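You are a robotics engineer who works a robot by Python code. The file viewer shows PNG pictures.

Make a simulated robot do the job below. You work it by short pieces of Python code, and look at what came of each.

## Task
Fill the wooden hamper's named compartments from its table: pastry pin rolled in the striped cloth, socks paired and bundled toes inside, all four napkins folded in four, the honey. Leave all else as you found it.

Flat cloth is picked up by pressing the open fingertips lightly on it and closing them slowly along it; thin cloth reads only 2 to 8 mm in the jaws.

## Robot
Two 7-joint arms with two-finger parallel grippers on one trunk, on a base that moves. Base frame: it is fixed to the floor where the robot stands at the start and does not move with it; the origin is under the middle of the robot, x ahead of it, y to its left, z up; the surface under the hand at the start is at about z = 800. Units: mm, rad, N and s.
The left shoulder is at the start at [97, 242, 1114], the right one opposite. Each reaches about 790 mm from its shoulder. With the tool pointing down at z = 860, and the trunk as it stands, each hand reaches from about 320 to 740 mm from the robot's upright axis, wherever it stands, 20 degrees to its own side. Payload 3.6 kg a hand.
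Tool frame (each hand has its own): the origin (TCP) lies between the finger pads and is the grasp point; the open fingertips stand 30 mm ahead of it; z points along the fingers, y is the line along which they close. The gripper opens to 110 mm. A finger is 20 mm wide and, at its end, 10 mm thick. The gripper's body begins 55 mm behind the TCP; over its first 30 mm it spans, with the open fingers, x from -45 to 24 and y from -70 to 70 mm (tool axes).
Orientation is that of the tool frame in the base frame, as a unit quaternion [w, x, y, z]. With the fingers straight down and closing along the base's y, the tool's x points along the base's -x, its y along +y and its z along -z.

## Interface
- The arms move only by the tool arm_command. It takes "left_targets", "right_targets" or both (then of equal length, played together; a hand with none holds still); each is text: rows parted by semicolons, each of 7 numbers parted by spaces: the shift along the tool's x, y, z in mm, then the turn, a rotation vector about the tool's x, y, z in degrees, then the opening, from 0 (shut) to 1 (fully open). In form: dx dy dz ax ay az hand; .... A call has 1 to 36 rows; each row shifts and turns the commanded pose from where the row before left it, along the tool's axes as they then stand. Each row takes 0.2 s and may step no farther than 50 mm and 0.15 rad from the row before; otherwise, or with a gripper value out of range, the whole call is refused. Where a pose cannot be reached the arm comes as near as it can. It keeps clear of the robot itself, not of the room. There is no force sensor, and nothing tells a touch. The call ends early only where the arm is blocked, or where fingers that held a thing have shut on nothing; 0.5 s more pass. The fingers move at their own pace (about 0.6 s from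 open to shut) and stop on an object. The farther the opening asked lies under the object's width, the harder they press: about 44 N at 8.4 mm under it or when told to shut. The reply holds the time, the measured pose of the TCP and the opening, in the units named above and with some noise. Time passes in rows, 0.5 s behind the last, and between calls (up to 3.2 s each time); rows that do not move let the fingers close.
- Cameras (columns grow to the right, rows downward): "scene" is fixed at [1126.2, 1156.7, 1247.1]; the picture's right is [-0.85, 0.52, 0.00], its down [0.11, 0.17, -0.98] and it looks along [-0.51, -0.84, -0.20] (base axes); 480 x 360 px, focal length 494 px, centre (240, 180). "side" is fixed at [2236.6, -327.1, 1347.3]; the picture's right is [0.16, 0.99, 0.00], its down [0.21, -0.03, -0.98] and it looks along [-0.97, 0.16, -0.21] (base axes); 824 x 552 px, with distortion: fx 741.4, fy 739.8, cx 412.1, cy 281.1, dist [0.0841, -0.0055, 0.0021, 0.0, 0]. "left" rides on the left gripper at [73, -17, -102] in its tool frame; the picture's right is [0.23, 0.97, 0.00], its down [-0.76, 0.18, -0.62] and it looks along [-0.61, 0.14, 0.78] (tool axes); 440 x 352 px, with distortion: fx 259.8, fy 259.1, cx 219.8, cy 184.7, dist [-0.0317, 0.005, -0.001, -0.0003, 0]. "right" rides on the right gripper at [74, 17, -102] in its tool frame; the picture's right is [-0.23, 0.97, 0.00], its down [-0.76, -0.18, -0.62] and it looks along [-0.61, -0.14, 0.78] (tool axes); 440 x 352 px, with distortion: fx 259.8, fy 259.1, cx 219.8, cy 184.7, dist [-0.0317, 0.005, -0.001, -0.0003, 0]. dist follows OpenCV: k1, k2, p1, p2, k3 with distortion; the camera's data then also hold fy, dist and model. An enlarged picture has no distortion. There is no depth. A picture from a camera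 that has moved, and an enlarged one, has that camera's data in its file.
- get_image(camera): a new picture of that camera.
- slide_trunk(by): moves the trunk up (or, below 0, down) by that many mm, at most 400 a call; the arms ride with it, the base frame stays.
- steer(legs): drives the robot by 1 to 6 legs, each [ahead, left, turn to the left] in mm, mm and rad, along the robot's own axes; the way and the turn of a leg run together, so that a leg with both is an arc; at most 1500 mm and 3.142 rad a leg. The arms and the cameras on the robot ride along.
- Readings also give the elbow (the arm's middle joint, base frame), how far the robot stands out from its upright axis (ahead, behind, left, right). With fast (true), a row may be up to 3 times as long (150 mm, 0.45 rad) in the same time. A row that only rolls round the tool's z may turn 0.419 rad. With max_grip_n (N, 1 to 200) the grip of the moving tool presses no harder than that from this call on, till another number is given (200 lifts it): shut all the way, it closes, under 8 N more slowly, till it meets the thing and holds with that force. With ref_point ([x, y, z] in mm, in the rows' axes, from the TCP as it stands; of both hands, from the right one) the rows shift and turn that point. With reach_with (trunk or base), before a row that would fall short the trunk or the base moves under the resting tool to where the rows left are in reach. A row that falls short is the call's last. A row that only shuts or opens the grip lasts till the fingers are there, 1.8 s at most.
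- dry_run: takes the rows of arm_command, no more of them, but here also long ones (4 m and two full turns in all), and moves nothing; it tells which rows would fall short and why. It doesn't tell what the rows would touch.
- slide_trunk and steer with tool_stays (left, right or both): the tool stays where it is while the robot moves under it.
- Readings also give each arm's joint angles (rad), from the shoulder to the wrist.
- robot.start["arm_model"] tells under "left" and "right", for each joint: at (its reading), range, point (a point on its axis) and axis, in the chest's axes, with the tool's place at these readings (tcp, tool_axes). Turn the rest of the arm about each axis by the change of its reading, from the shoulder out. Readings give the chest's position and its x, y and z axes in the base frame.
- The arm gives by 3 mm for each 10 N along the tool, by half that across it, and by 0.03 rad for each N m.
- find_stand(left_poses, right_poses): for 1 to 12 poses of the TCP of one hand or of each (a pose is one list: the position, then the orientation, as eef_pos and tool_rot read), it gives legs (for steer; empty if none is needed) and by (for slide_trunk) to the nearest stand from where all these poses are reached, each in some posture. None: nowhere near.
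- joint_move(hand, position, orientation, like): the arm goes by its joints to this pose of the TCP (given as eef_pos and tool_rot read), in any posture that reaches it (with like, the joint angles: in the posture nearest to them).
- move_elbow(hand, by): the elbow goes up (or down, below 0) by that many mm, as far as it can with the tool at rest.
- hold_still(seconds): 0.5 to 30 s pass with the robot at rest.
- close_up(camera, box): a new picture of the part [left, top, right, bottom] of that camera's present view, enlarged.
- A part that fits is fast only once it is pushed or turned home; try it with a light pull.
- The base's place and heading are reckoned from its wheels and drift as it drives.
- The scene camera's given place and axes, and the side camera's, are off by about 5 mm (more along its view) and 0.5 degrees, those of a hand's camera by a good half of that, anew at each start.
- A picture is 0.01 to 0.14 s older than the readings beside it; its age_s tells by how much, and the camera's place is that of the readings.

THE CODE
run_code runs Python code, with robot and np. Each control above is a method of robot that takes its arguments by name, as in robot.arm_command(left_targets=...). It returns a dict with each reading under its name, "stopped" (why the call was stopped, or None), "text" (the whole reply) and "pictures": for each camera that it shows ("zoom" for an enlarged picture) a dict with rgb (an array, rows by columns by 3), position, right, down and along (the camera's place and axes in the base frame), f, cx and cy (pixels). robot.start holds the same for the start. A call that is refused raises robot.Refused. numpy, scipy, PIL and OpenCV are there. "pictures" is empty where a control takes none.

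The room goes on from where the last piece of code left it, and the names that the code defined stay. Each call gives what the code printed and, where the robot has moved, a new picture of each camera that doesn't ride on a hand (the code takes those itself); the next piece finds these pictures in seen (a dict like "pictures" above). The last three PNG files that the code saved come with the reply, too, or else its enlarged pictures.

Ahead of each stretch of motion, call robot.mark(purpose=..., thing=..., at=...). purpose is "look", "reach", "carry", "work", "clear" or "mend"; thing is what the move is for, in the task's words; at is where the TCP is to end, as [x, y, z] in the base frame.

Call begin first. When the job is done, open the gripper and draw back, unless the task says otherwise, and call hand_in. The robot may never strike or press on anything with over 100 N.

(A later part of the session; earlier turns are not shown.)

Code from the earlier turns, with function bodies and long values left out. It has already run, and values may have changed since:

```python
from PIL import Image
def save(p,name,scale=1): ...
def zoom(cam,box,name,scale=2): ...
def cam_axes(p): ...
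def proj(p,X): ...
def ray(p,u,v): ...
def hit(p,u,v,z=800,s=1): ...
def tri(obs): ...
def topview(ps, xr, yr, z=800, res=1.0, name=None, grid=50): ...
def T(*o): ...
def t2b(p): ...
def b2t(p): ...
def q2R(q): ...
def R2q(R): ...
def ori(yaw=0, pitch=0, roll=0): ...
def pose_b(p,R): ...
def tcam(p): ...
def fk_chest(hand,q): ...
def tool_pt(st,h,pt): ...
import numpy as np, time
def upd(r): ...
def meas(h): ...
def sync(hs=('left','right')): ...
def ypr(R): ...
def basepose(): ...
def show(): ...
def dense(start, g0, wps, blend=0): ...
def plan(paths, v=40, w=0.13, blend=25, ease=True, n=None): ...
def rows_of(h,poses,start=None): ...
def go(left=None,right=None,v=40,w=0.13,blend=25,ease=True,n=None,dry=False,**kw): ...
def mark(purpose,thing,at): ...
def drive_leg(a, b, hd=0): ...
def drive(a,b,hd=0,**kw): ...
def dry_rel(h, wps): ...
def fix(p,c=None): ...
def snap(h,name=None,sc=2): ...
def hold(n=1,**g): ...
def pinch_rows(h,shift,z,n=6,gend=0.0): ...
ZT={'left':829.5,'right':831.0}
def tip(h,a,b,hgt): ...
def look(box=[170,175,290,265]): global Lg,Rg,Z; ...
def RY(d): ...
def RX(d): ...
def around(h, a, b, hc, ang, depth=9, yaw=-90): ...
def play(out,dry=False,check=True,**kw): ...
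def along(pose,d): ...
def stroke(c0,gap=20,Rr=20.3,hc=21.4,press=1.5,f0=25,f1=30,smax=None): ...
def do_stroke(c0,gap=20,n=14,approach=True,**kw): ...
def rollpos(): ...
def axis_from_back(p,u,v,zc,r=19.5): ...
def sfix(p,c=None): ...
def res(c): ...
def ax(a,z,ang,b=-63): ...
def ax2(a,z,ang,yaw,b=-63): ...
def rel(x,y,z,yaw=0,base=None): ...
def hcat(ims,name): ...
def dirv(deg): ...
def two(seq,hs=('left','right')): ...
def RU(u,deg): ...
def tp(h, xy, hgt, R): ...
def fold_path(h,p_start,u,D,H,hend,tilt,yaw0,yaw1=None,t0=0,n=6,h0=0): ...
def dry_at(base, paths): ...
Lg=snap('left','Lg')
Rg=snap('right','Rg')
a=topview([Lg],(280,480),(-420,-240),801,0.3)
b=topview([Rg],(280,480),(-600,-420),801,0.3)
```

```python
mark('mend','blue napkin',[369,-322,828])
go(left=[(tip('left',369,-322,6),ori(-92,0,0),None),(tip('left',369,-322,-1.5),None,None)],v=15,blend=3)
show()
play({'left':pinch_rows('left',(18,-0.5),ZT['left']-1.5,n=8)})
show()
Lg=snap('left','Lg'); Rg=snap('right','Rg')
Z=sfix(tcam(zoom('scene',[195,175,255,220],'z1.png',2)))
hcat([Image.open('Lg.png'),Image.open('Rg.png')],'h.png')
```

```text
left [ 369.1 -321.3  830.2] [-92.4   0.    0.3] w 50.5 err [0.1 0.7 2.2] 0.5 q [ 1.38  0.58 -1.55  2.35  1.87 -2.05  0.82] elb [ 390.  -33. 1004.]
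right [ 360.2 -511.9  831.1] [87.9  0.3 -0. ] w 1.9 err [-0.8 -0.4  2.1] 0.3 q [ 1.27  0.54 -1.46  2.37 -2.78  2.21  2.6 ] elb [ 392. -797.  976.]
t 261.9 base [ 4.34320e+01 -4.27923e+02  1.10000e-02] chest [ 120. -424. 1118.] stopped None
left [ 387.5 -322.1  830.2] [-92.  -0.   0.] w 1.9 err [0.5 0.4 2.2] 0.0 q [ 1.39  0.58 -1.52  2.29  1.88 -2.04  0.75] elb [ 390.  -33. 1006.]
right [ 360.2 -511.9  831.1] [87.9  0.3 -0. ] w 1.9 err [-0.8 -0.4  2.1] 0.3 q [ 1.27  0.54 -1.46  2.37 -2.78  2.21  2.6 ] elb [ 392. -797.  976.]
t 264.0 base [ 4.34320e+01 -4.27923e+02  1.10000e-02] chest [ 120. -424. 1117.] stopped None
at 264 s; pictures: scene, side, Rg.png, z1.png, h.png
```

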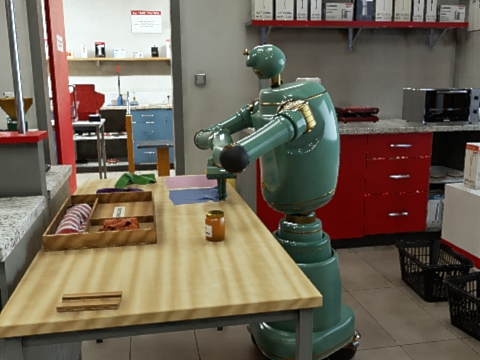

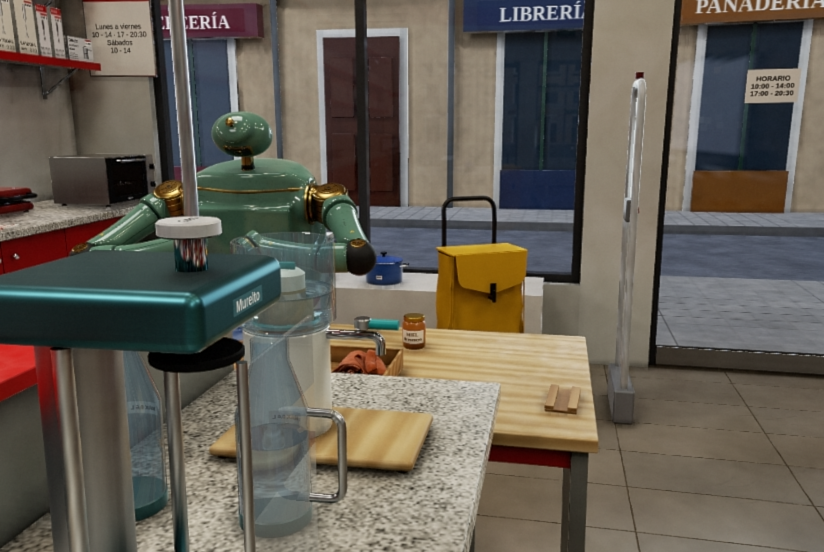

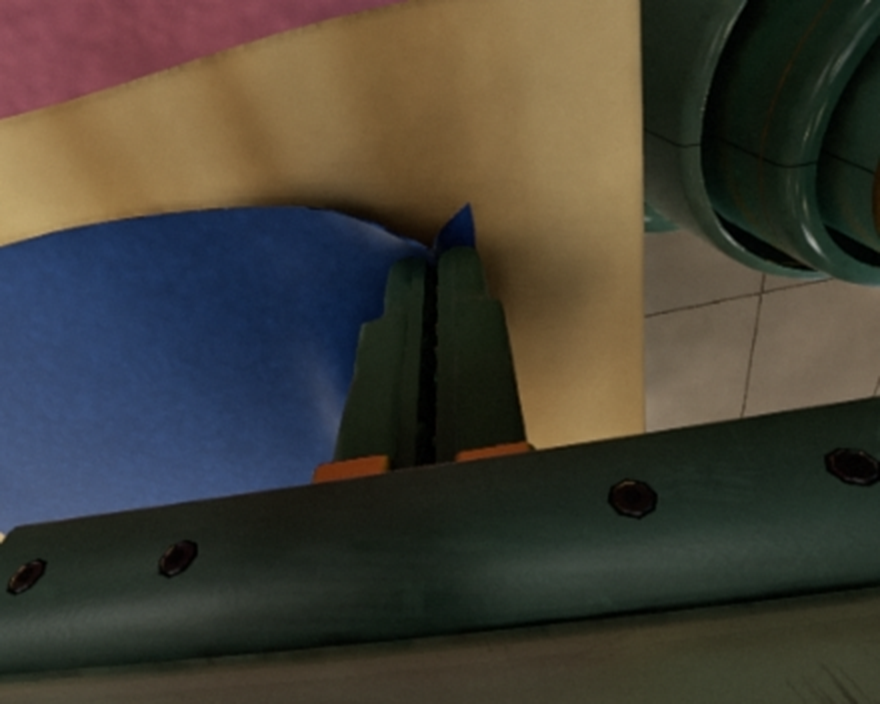

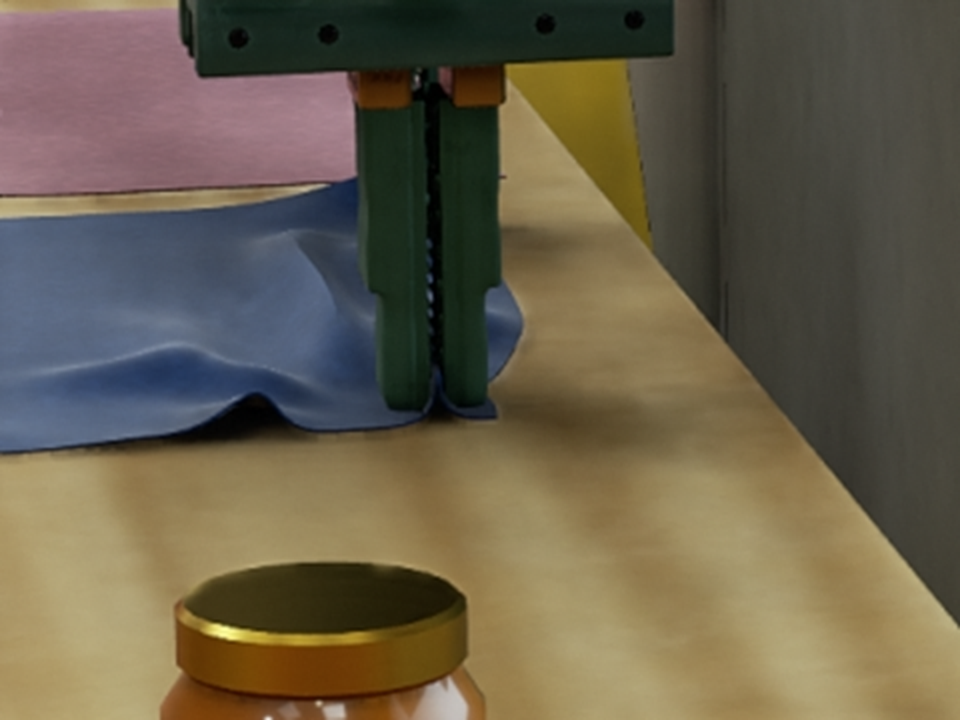

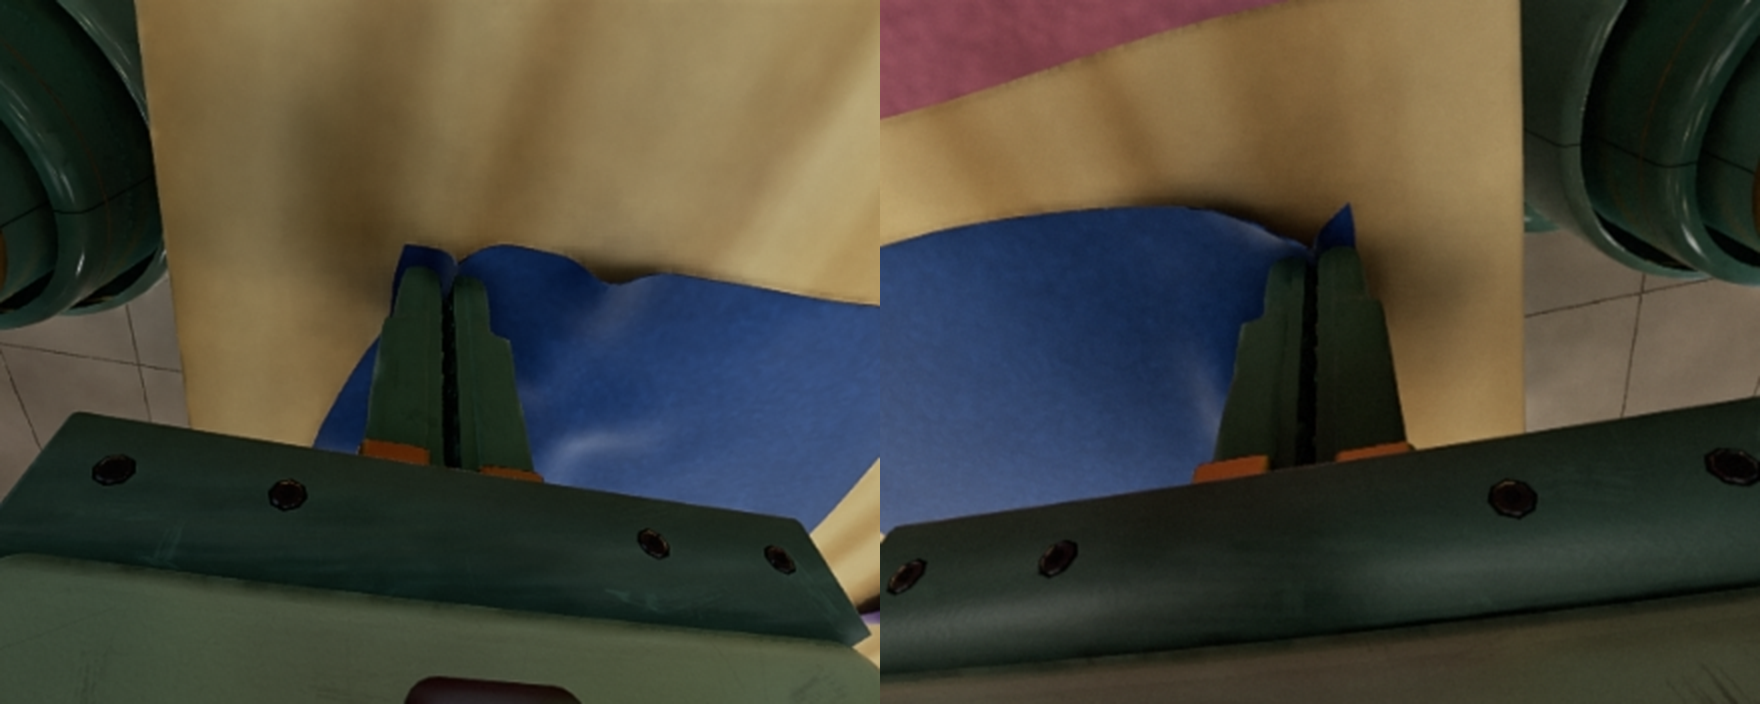

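```python
u=dirv(-2)
mark('work','blue napkin',[562,-318,836])
L=fold_path('left',(364.5,-314),u,184,76,10,30,-92); R=fold_path('right',(350,-512),u,192,78,10,30,88)
L[0]=tp('left',(384,-319),38,L[0][1])
go(left=[(p,r,0) for p,r in L[:5]],right=[(p,r,0) for p,r in R[:5]],v=28,blend=20)
show()
Lg=snap('left','Lg'); Rg=snap('right','Rg')
Z=sfix(tcam(zoom('scene',[150,165,250,225],'z1.png',2)))
a=topview([Lg],(400,650),(-420,-240),801,0.3); b=topview([Rg],(400,650),(-600,-420),801,0.3)
hcat([a,b],'tv.png')
hcat([Image.open('Lg.png'),Image.open('Rg.png')],'h.png')
```

```text
left [ 549.6 -320.1  873.2] [-92.1   0.1 -24.8] w 1.9 err [0.9 0.3 0.2] 0.2 q [ 1.58  0.32 -1.45  1.28  2.56 -2.31  0.22] elb [ 435. -107. 1054.]
right [ 541.8 -519.   875.8] [87.9  0.1 24.8] w 1.9 err [ 0.1 -0.3  0.3] 0.2 q [ 1.55  0.37 -1.41  1.36 -2.26  2.28  1.81] elb [ 438. -747. 1048.]
t 266.7 base [ 4.34320e+01 -4.27923e+02  1.10000e-02] chest [ 121. -424. 1118.] stopped None
at 267 s; pictures: scene, side, z1.png, tv.png, h.png
```

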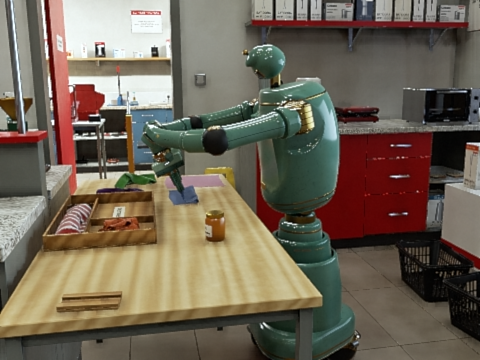

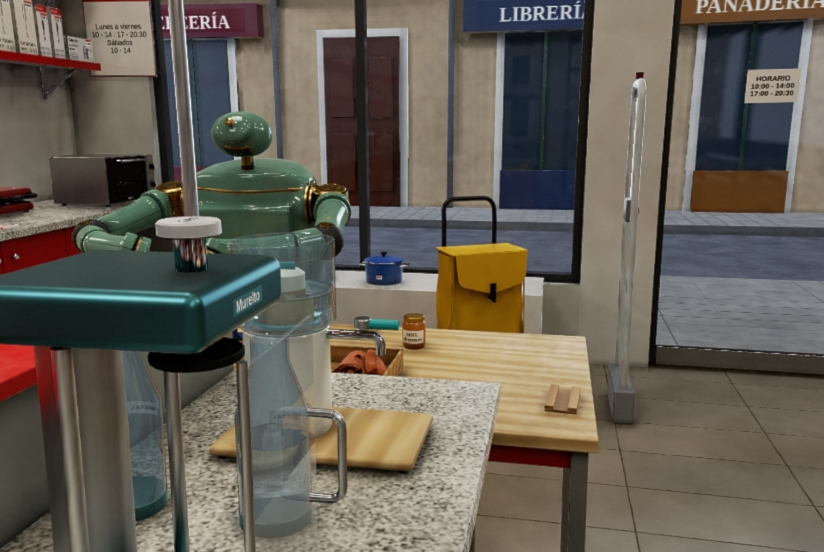

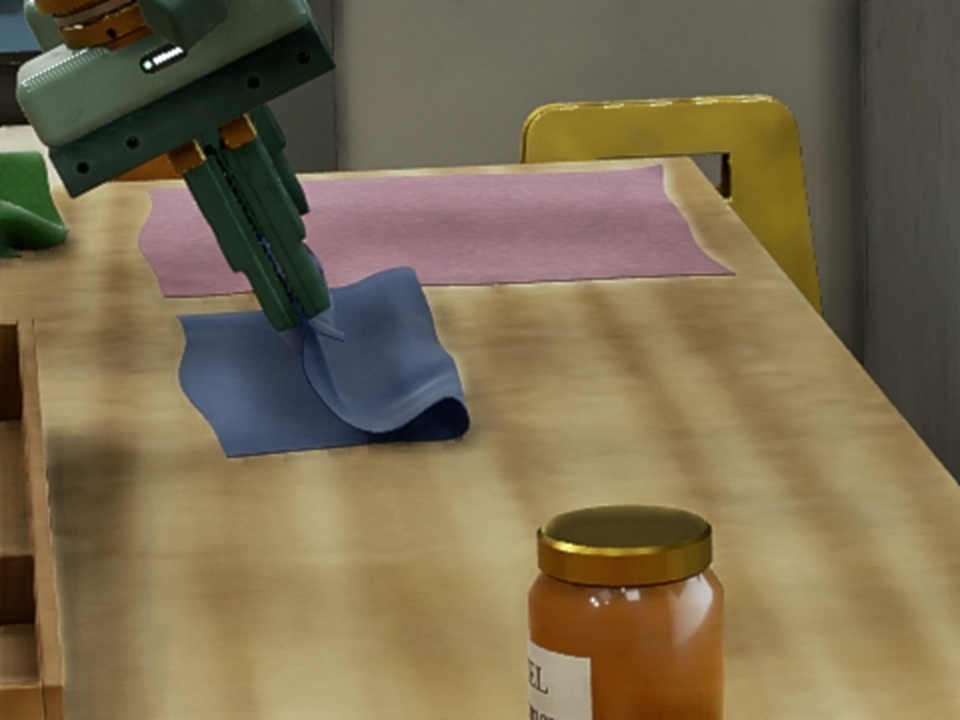

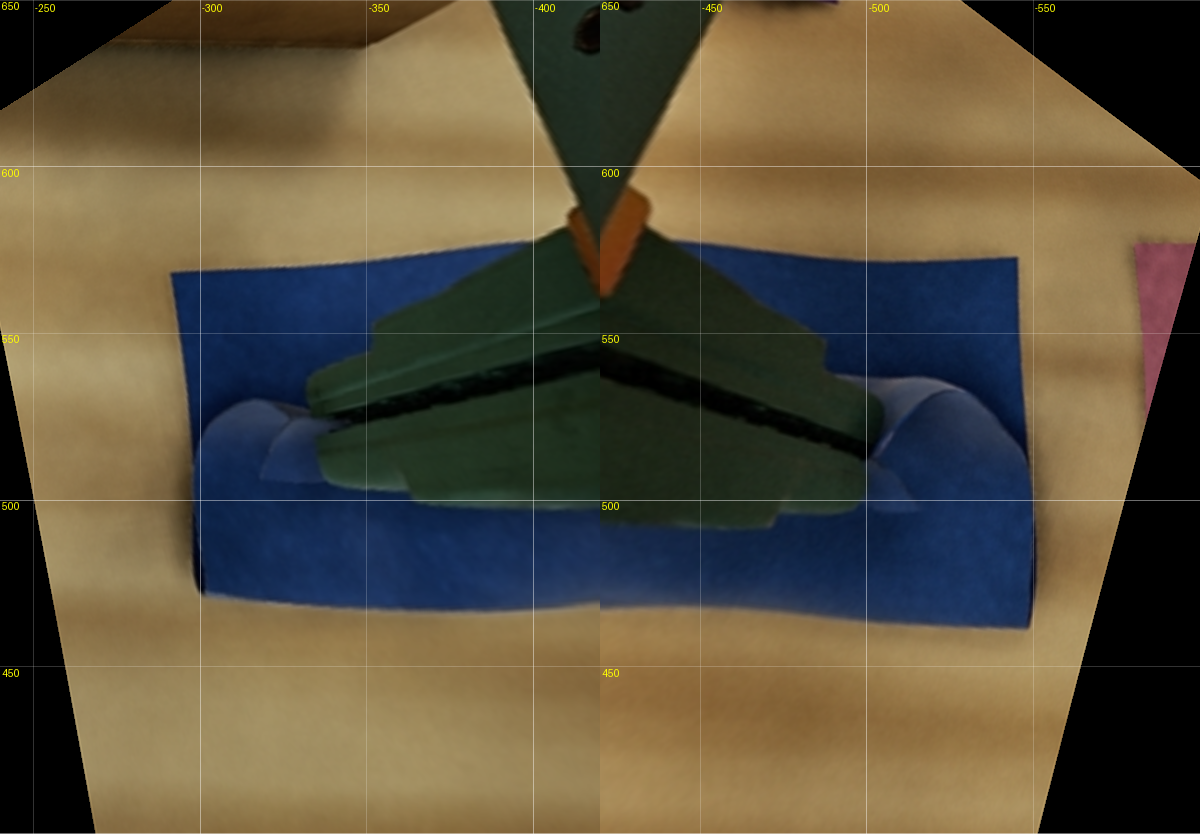

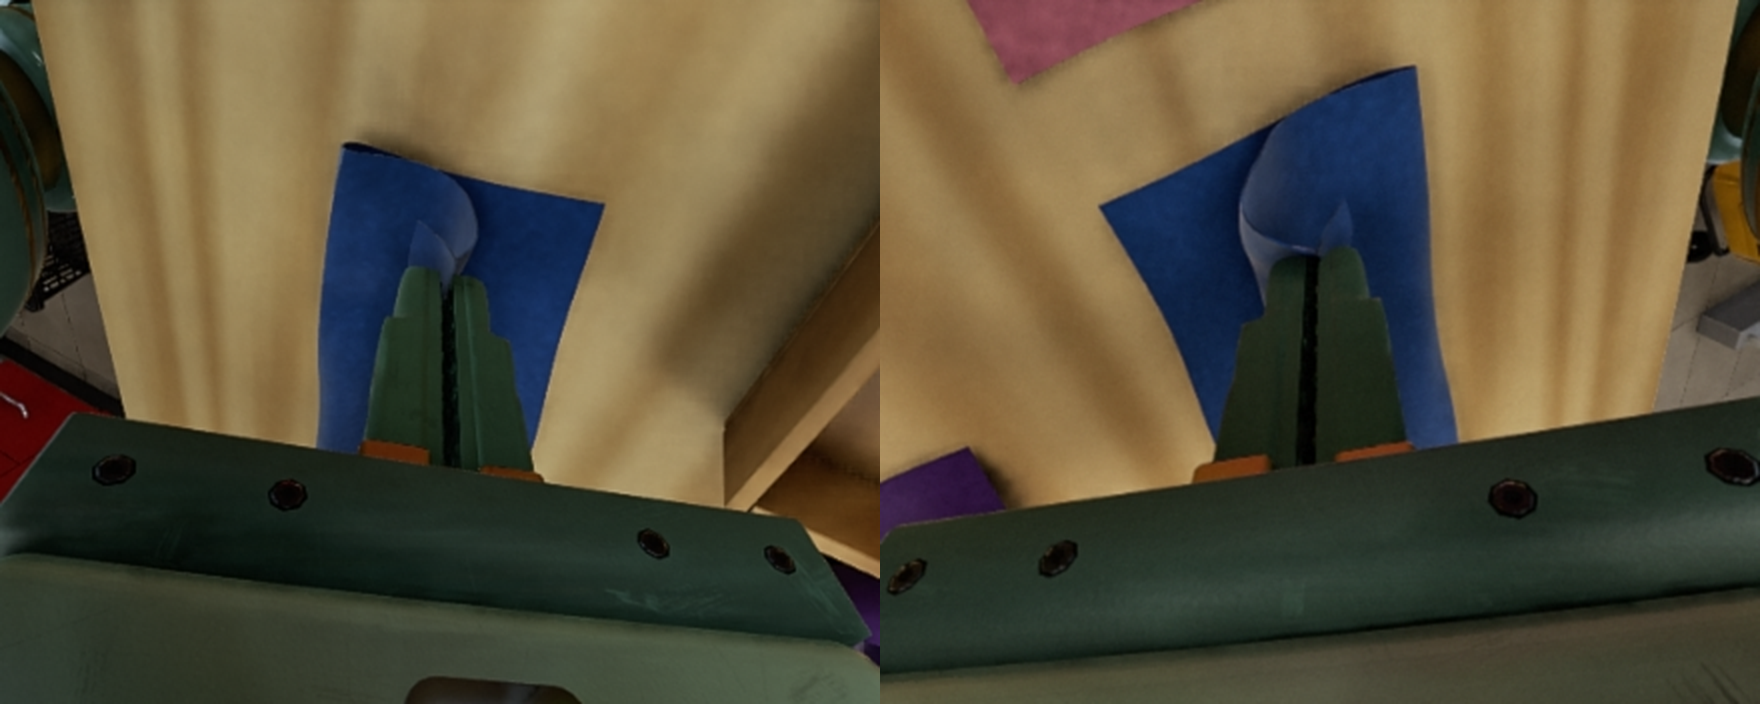

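```python
def onb(p,u,v,b,s=2):
    w=ray(p,u/s,v/s); o=np.asarray(p['position'],float); return o+w*(b-o[1])/w[1]
pts=[(228,457,-293),(350,445,-298),(450,440,-300),(464,435,-300),(469,423,-300),(464,405,-300),(450,398,-300),(425,408,-299),(400,425,-298),(375,431,-298),(345,423,-298),(322,400,-299),(306,370,-301),(302,345,-303),(303,322,-308)]
P=np.array([onb(Z,*q) for q in pts]); print(np.round(P,1)); print(np.cumsum(np.linalg.norm(np.diff(P,axis=0),axis=1)))
print(onb(Z,345,340,-300))
print(T((Z,228/2,457/2),(Lg,604/2,205/2)), T((Z,345/2,340/2),(Lg,416/2,220/2)))
Z2=sfix(tcam(zoom('scene',[172,182,204,206],'z2.png',2)))
```

```text
[[ 571.6 -293.   800.3]
 [ 524.4 -298.   801.2]
 [ 485.5 -300.   800.6]
 [ 480.  -300.   802.3]
 [ 477.9 -300.   807. ]
 [ 479.7 -300.   814.3]
 [ 485.1 -300.   817.4]
 [ 495.  -299.   814.1]
 [ 504.9 -298.   808.1]
 [ 514.6 -298.   806.3]
 [ 526.1 -298.   810. ]
 [ 534.6 -299.   819.4]
 [ 540.3 -301.   831.1]
 [ 541.4 -303.   840.6]
 [ 540.3 -308.   848.5]]
[ 47.4842174   86.49430682  92.24760123  97.36735096 104.86489853
 111.05693712 121.51210097 133.16942661 143.06890158 155.15756047
 167.83067385 180.98364212 190.74280986 200.18254882]
[ 525.02169081 -300.          842.40659179]
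(array([ 569.9, -291.5,  800.7]), [array([ 2.5, -0.1]), array([2.7, 1. ])]) (array([ 524.3, -300. ,  842.7]), [array([ 1. , -0.3]), array([1.4, 0.3])])
at 267 s; pictures: z2.png
```

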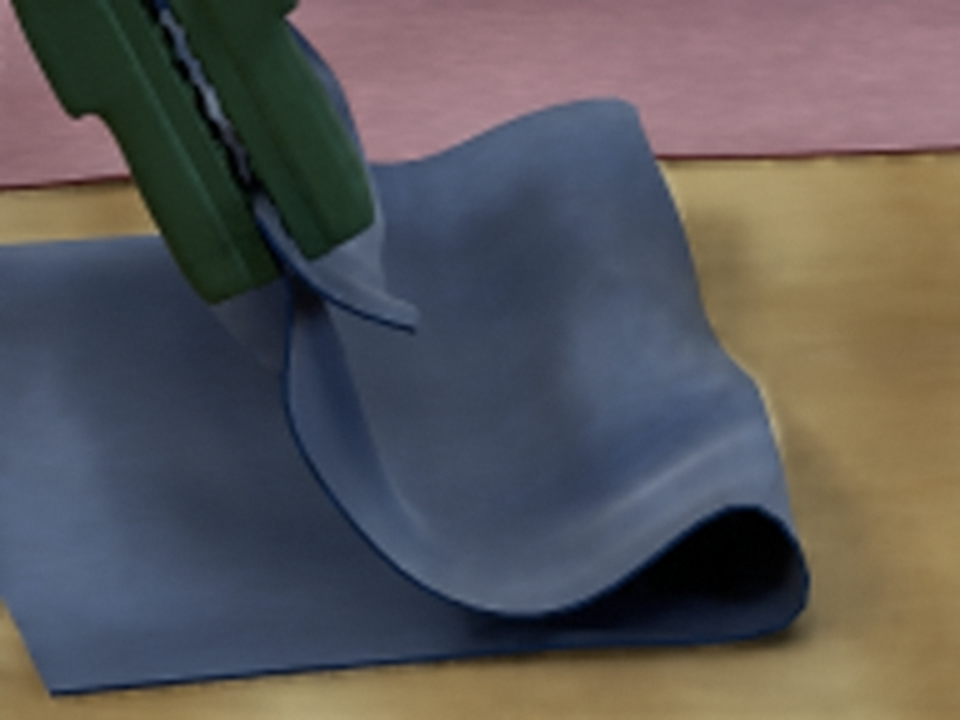

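```python
mark('work','blue napkin',[541,-316,832])
def P2(aL,aR,h,t,bL=-316,bR=-517):
    return (tp('left',(aL,bL),h,RY(t)*ori(-92))+(0,),tp('right',(aR,bR),h,RY(t)*ori(88))+(0,))
seq=[P2(505,500,80,18),P2(472,472,100,8),P2(432,440,80,3),P2(478,490,42,20),P2(520,537,9,32)]
go(**two(seq),v=28,blend=14)
show()
Lg=snap('left','Lg'); Rg=snap('right','Rg')
Z=sfix(tcam(zoom('scene',[165,175,215,212],'z1.png',2)))
a=topview([Lg],(400,650),(-420,-240),801,0.3); b=topview([Rg],(400,650),(-600,-420),801,0.3)
hcat([a,b],'tv.png')
hcat([Image.open('Lg.png'),Image.open('Rg.png')],'h.png')
```

```text
left [ 536.  -315.8  834.3] [-91.8   1.  -31.7] w 1.9 err [0.1 0.2 0.4] 0.3 q [ 1.52  0.3  -1.49  1.2   2.6  -2.3   0.15] elb [ 432. -113. 1031.]
right [ 553.4 -517.3  835.9] [88.1 -1.1 31.8] w 1.9 err [ 0.5 -0.3  0.5] 0.2 q [ 1.54  0.26 -1.51  1.09 -2.2   2.29  1.65] elb [ 443. -713. 1038.]
t 269.8 base [ 4.34320e+01 -4.27923e+02  1.10000e-02] chest [ 121. -424. 1116.] stopped None
at 270 s; pictures: scene, side, z1.png, tv.png, h.png
```

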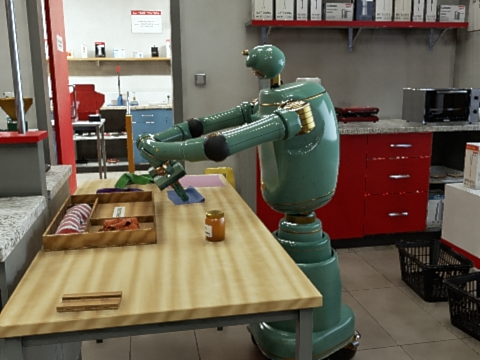

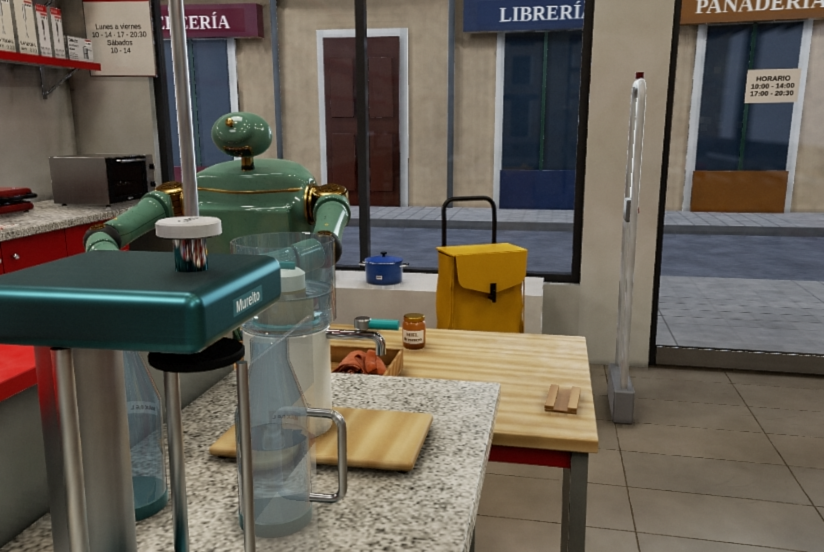

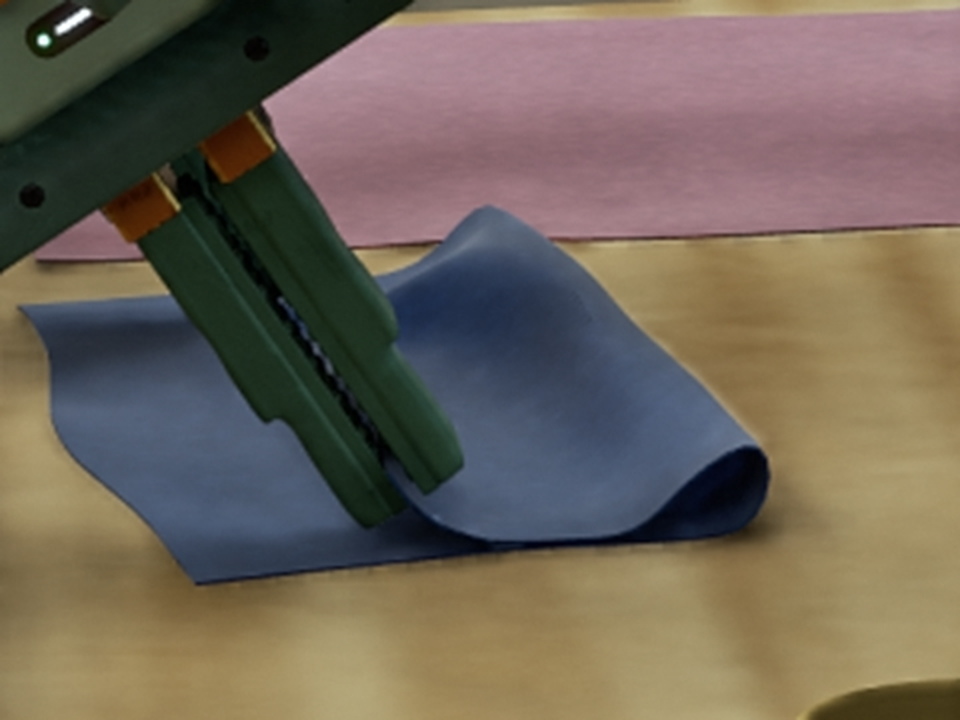

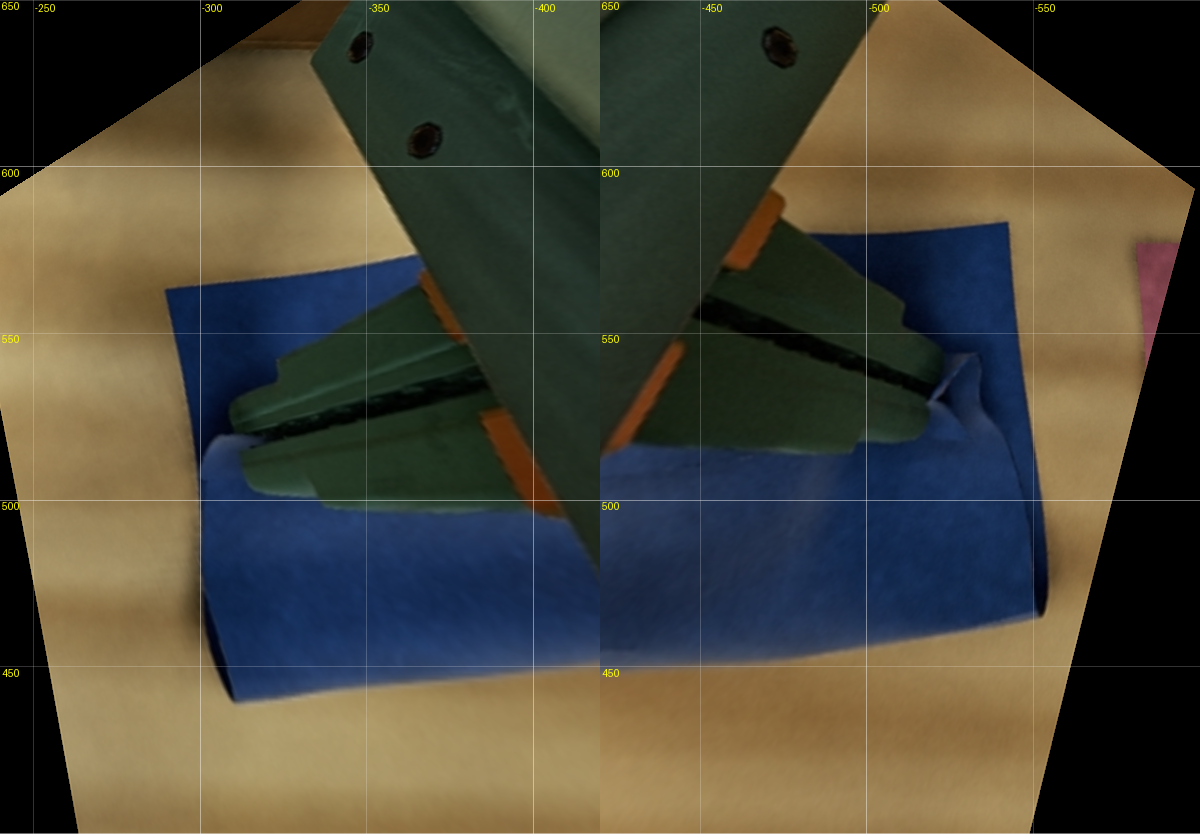

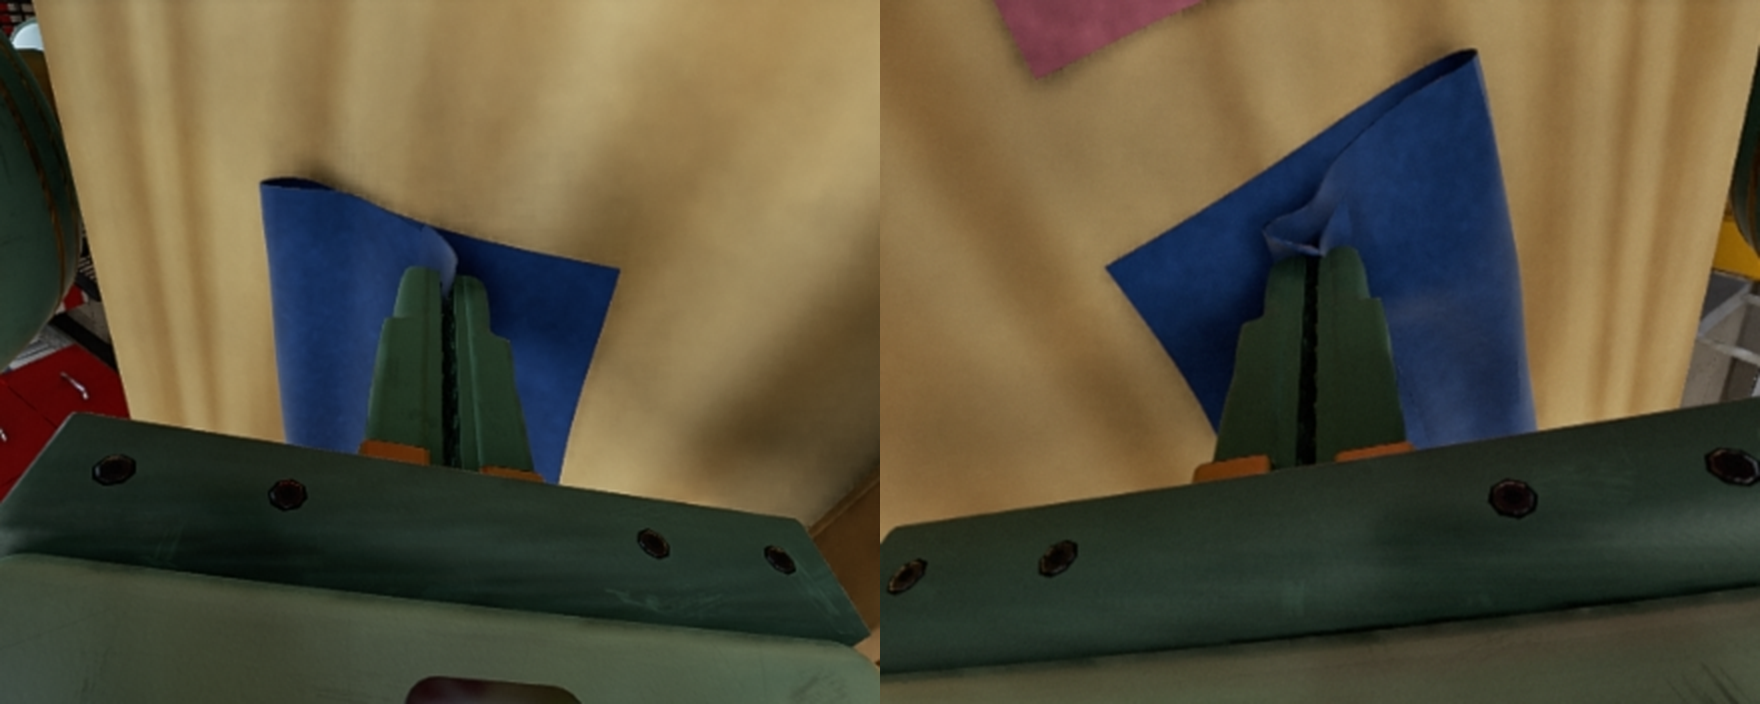

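```python
mark('clear','blue napkin',[590,-316,890])
def P3(aL,aR,h,t,g,bL=-316,bR=-517):
    return (tp('left',(aL,bL),h,RY(t)*ori(-92))+(g,),tp('right',(aR,bR),h,RY(t)*ori(88))+(g,))
seq=[P3(526,542,12,32,0.12),P3(536,551,16,32,0.24),P3(556,568,24,28,0.3),P3(566,578,55,15,0.35)]
go(**two(seq),v=14,blend=6)
show()
Lg=snap('left','Lg'); Rg=snap('right','Rg')
Z=sfix(tcam(zoom('scene',[165,175,215,212],'z1.png',2)))
a=topview([Lg],(400,650),(-420,-240),801,0.3); b=topview([Rg],(400,650),(-600,-420),801,0.3)
hcat([a,b],'tv.png')
hcat([Image.open('Lg.png'),Image.open('Rg.png')],'h.png')
```

```text
left [ 574.  -316.   883.1] [-92.    0.5 -15.1] w 38.1 err [ 0.3 -0.  -0.4] 0.2 q [ 1.58  0.35 -1.38  1.34  2.37 -2.24  0.18] elb [ 433.  -98. 1055.]
right [ 586.1 -517.2  884.8] [88.  -0.6 15. ] w 37.8 err [ 0.4 -0.2 -0.2] 0.1 q [ 1.6   0.33 -1.41  1.28 -2.33  2.2   1.8 ] elb [ 444. -735. 1062.]
t 272.3 base [ 4.34320e+01 -4.27923e+02  1.10000e-02] chest [ 121. -424. 1117.] stopped None
at 272 s; pictures: scene, side, z1.png, tv.png, h.png
```

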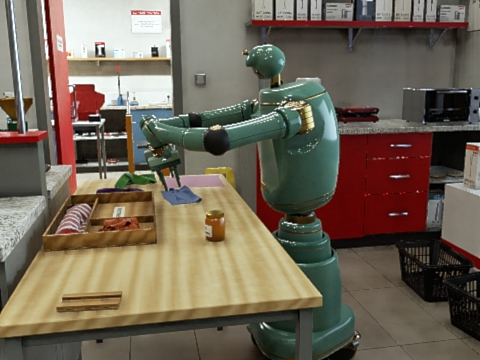

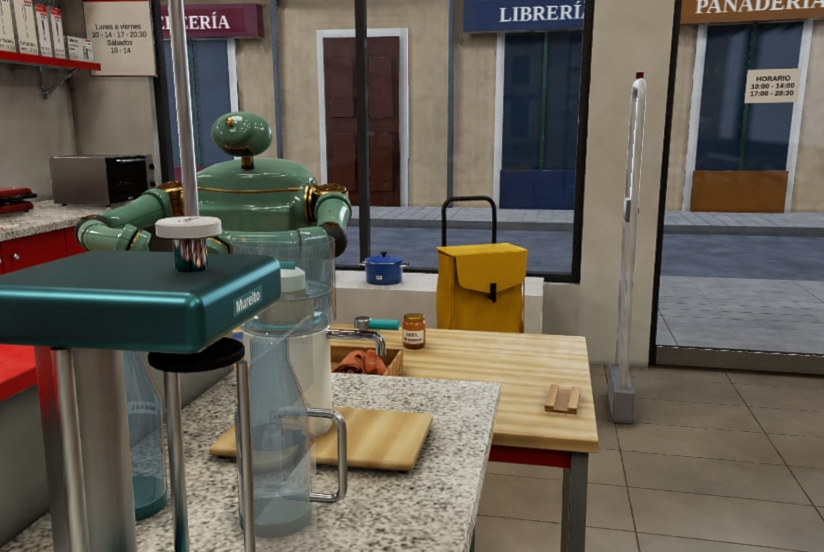

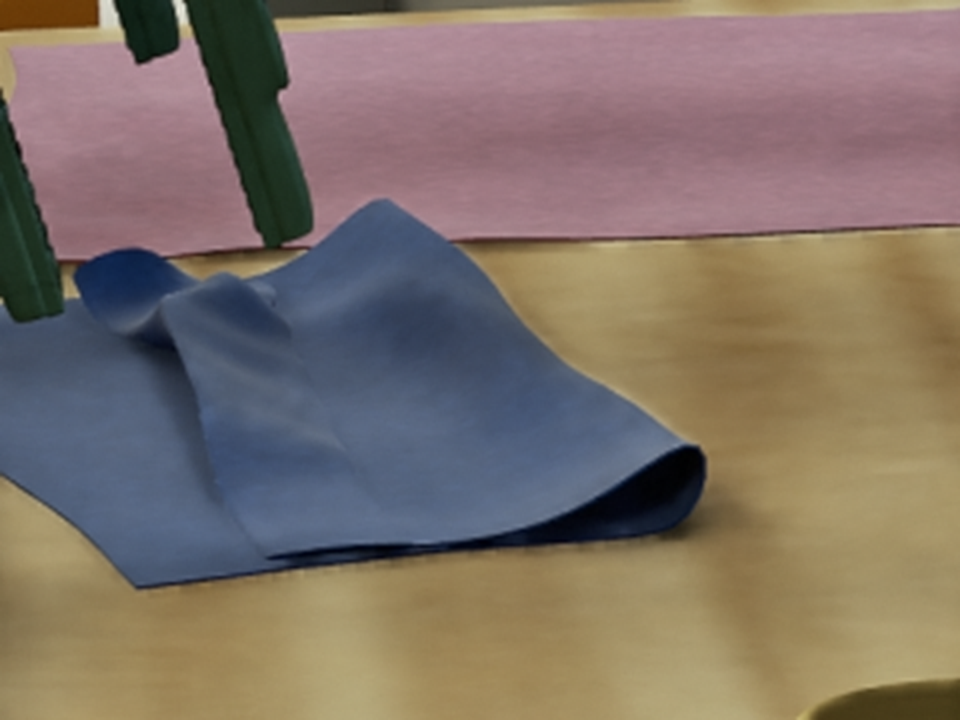

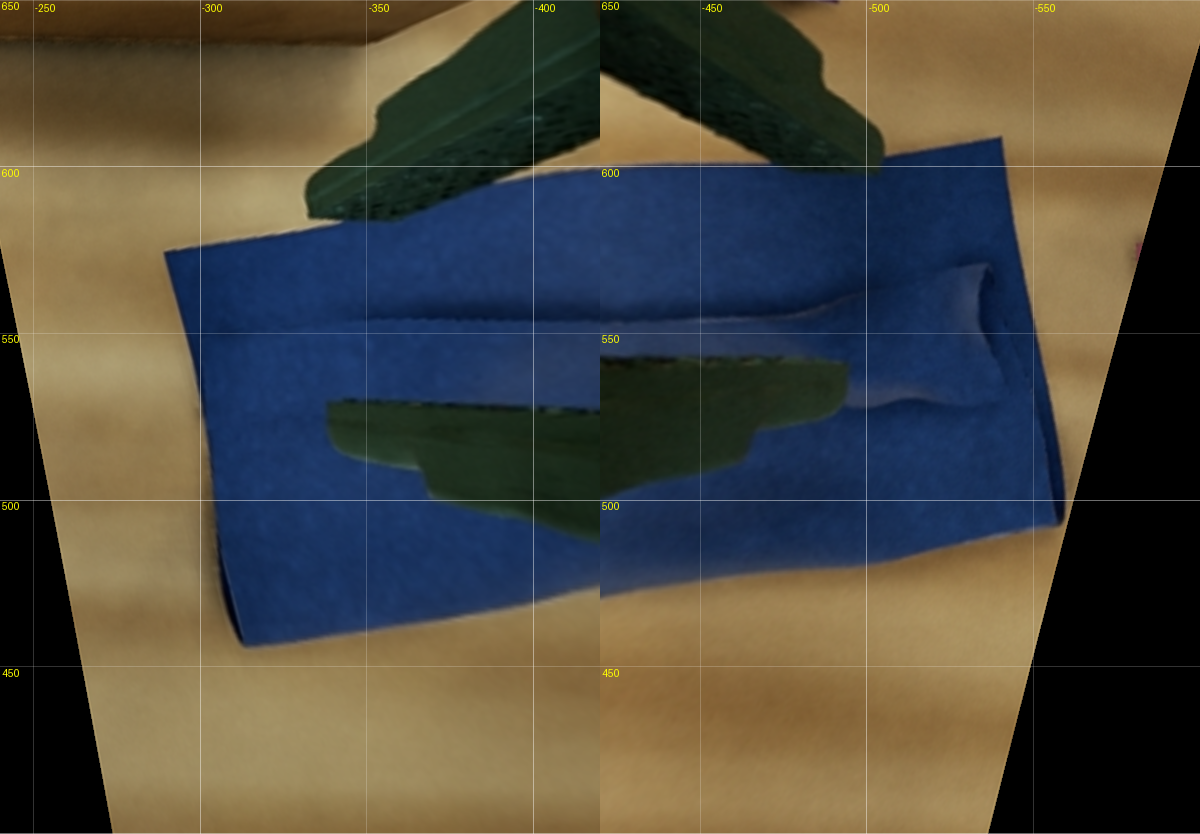

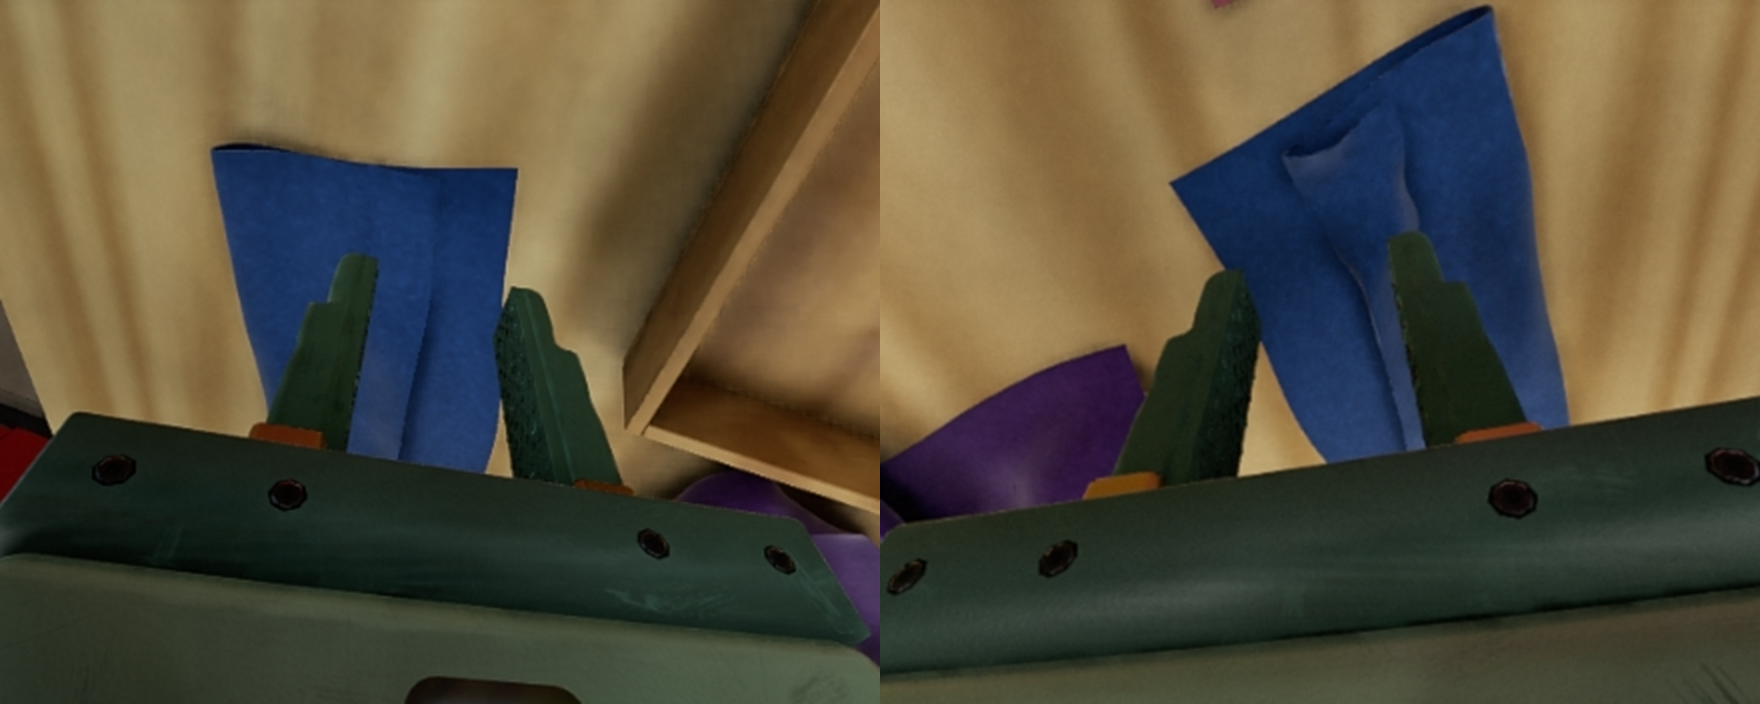

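```python
a=zoom('left',[95,50,275,194],'za.png',2); b=zoom('right',[130,0,330,160],'zb.png',2)
def enh(f,g=0.6):
    x=np.asarray(Image.open(f).convert('RGB')).astype(float)/255; return Image.fromarray((255*np.clip(x*1.3,0,1)**g).astype(np.uint8))
hcat([enh('za.png'),enh('zb.png')],'h.png')
Z2=sfix(tcam(zoom('scene',[168,190,196,211],'z2.png',2)))
Z3=sfix(tcam(zoom('scene',[165,180,193,201],'z3.png',2)))
```

```text
at 272 s; pictures: h.png, z2.png, z3.png
```

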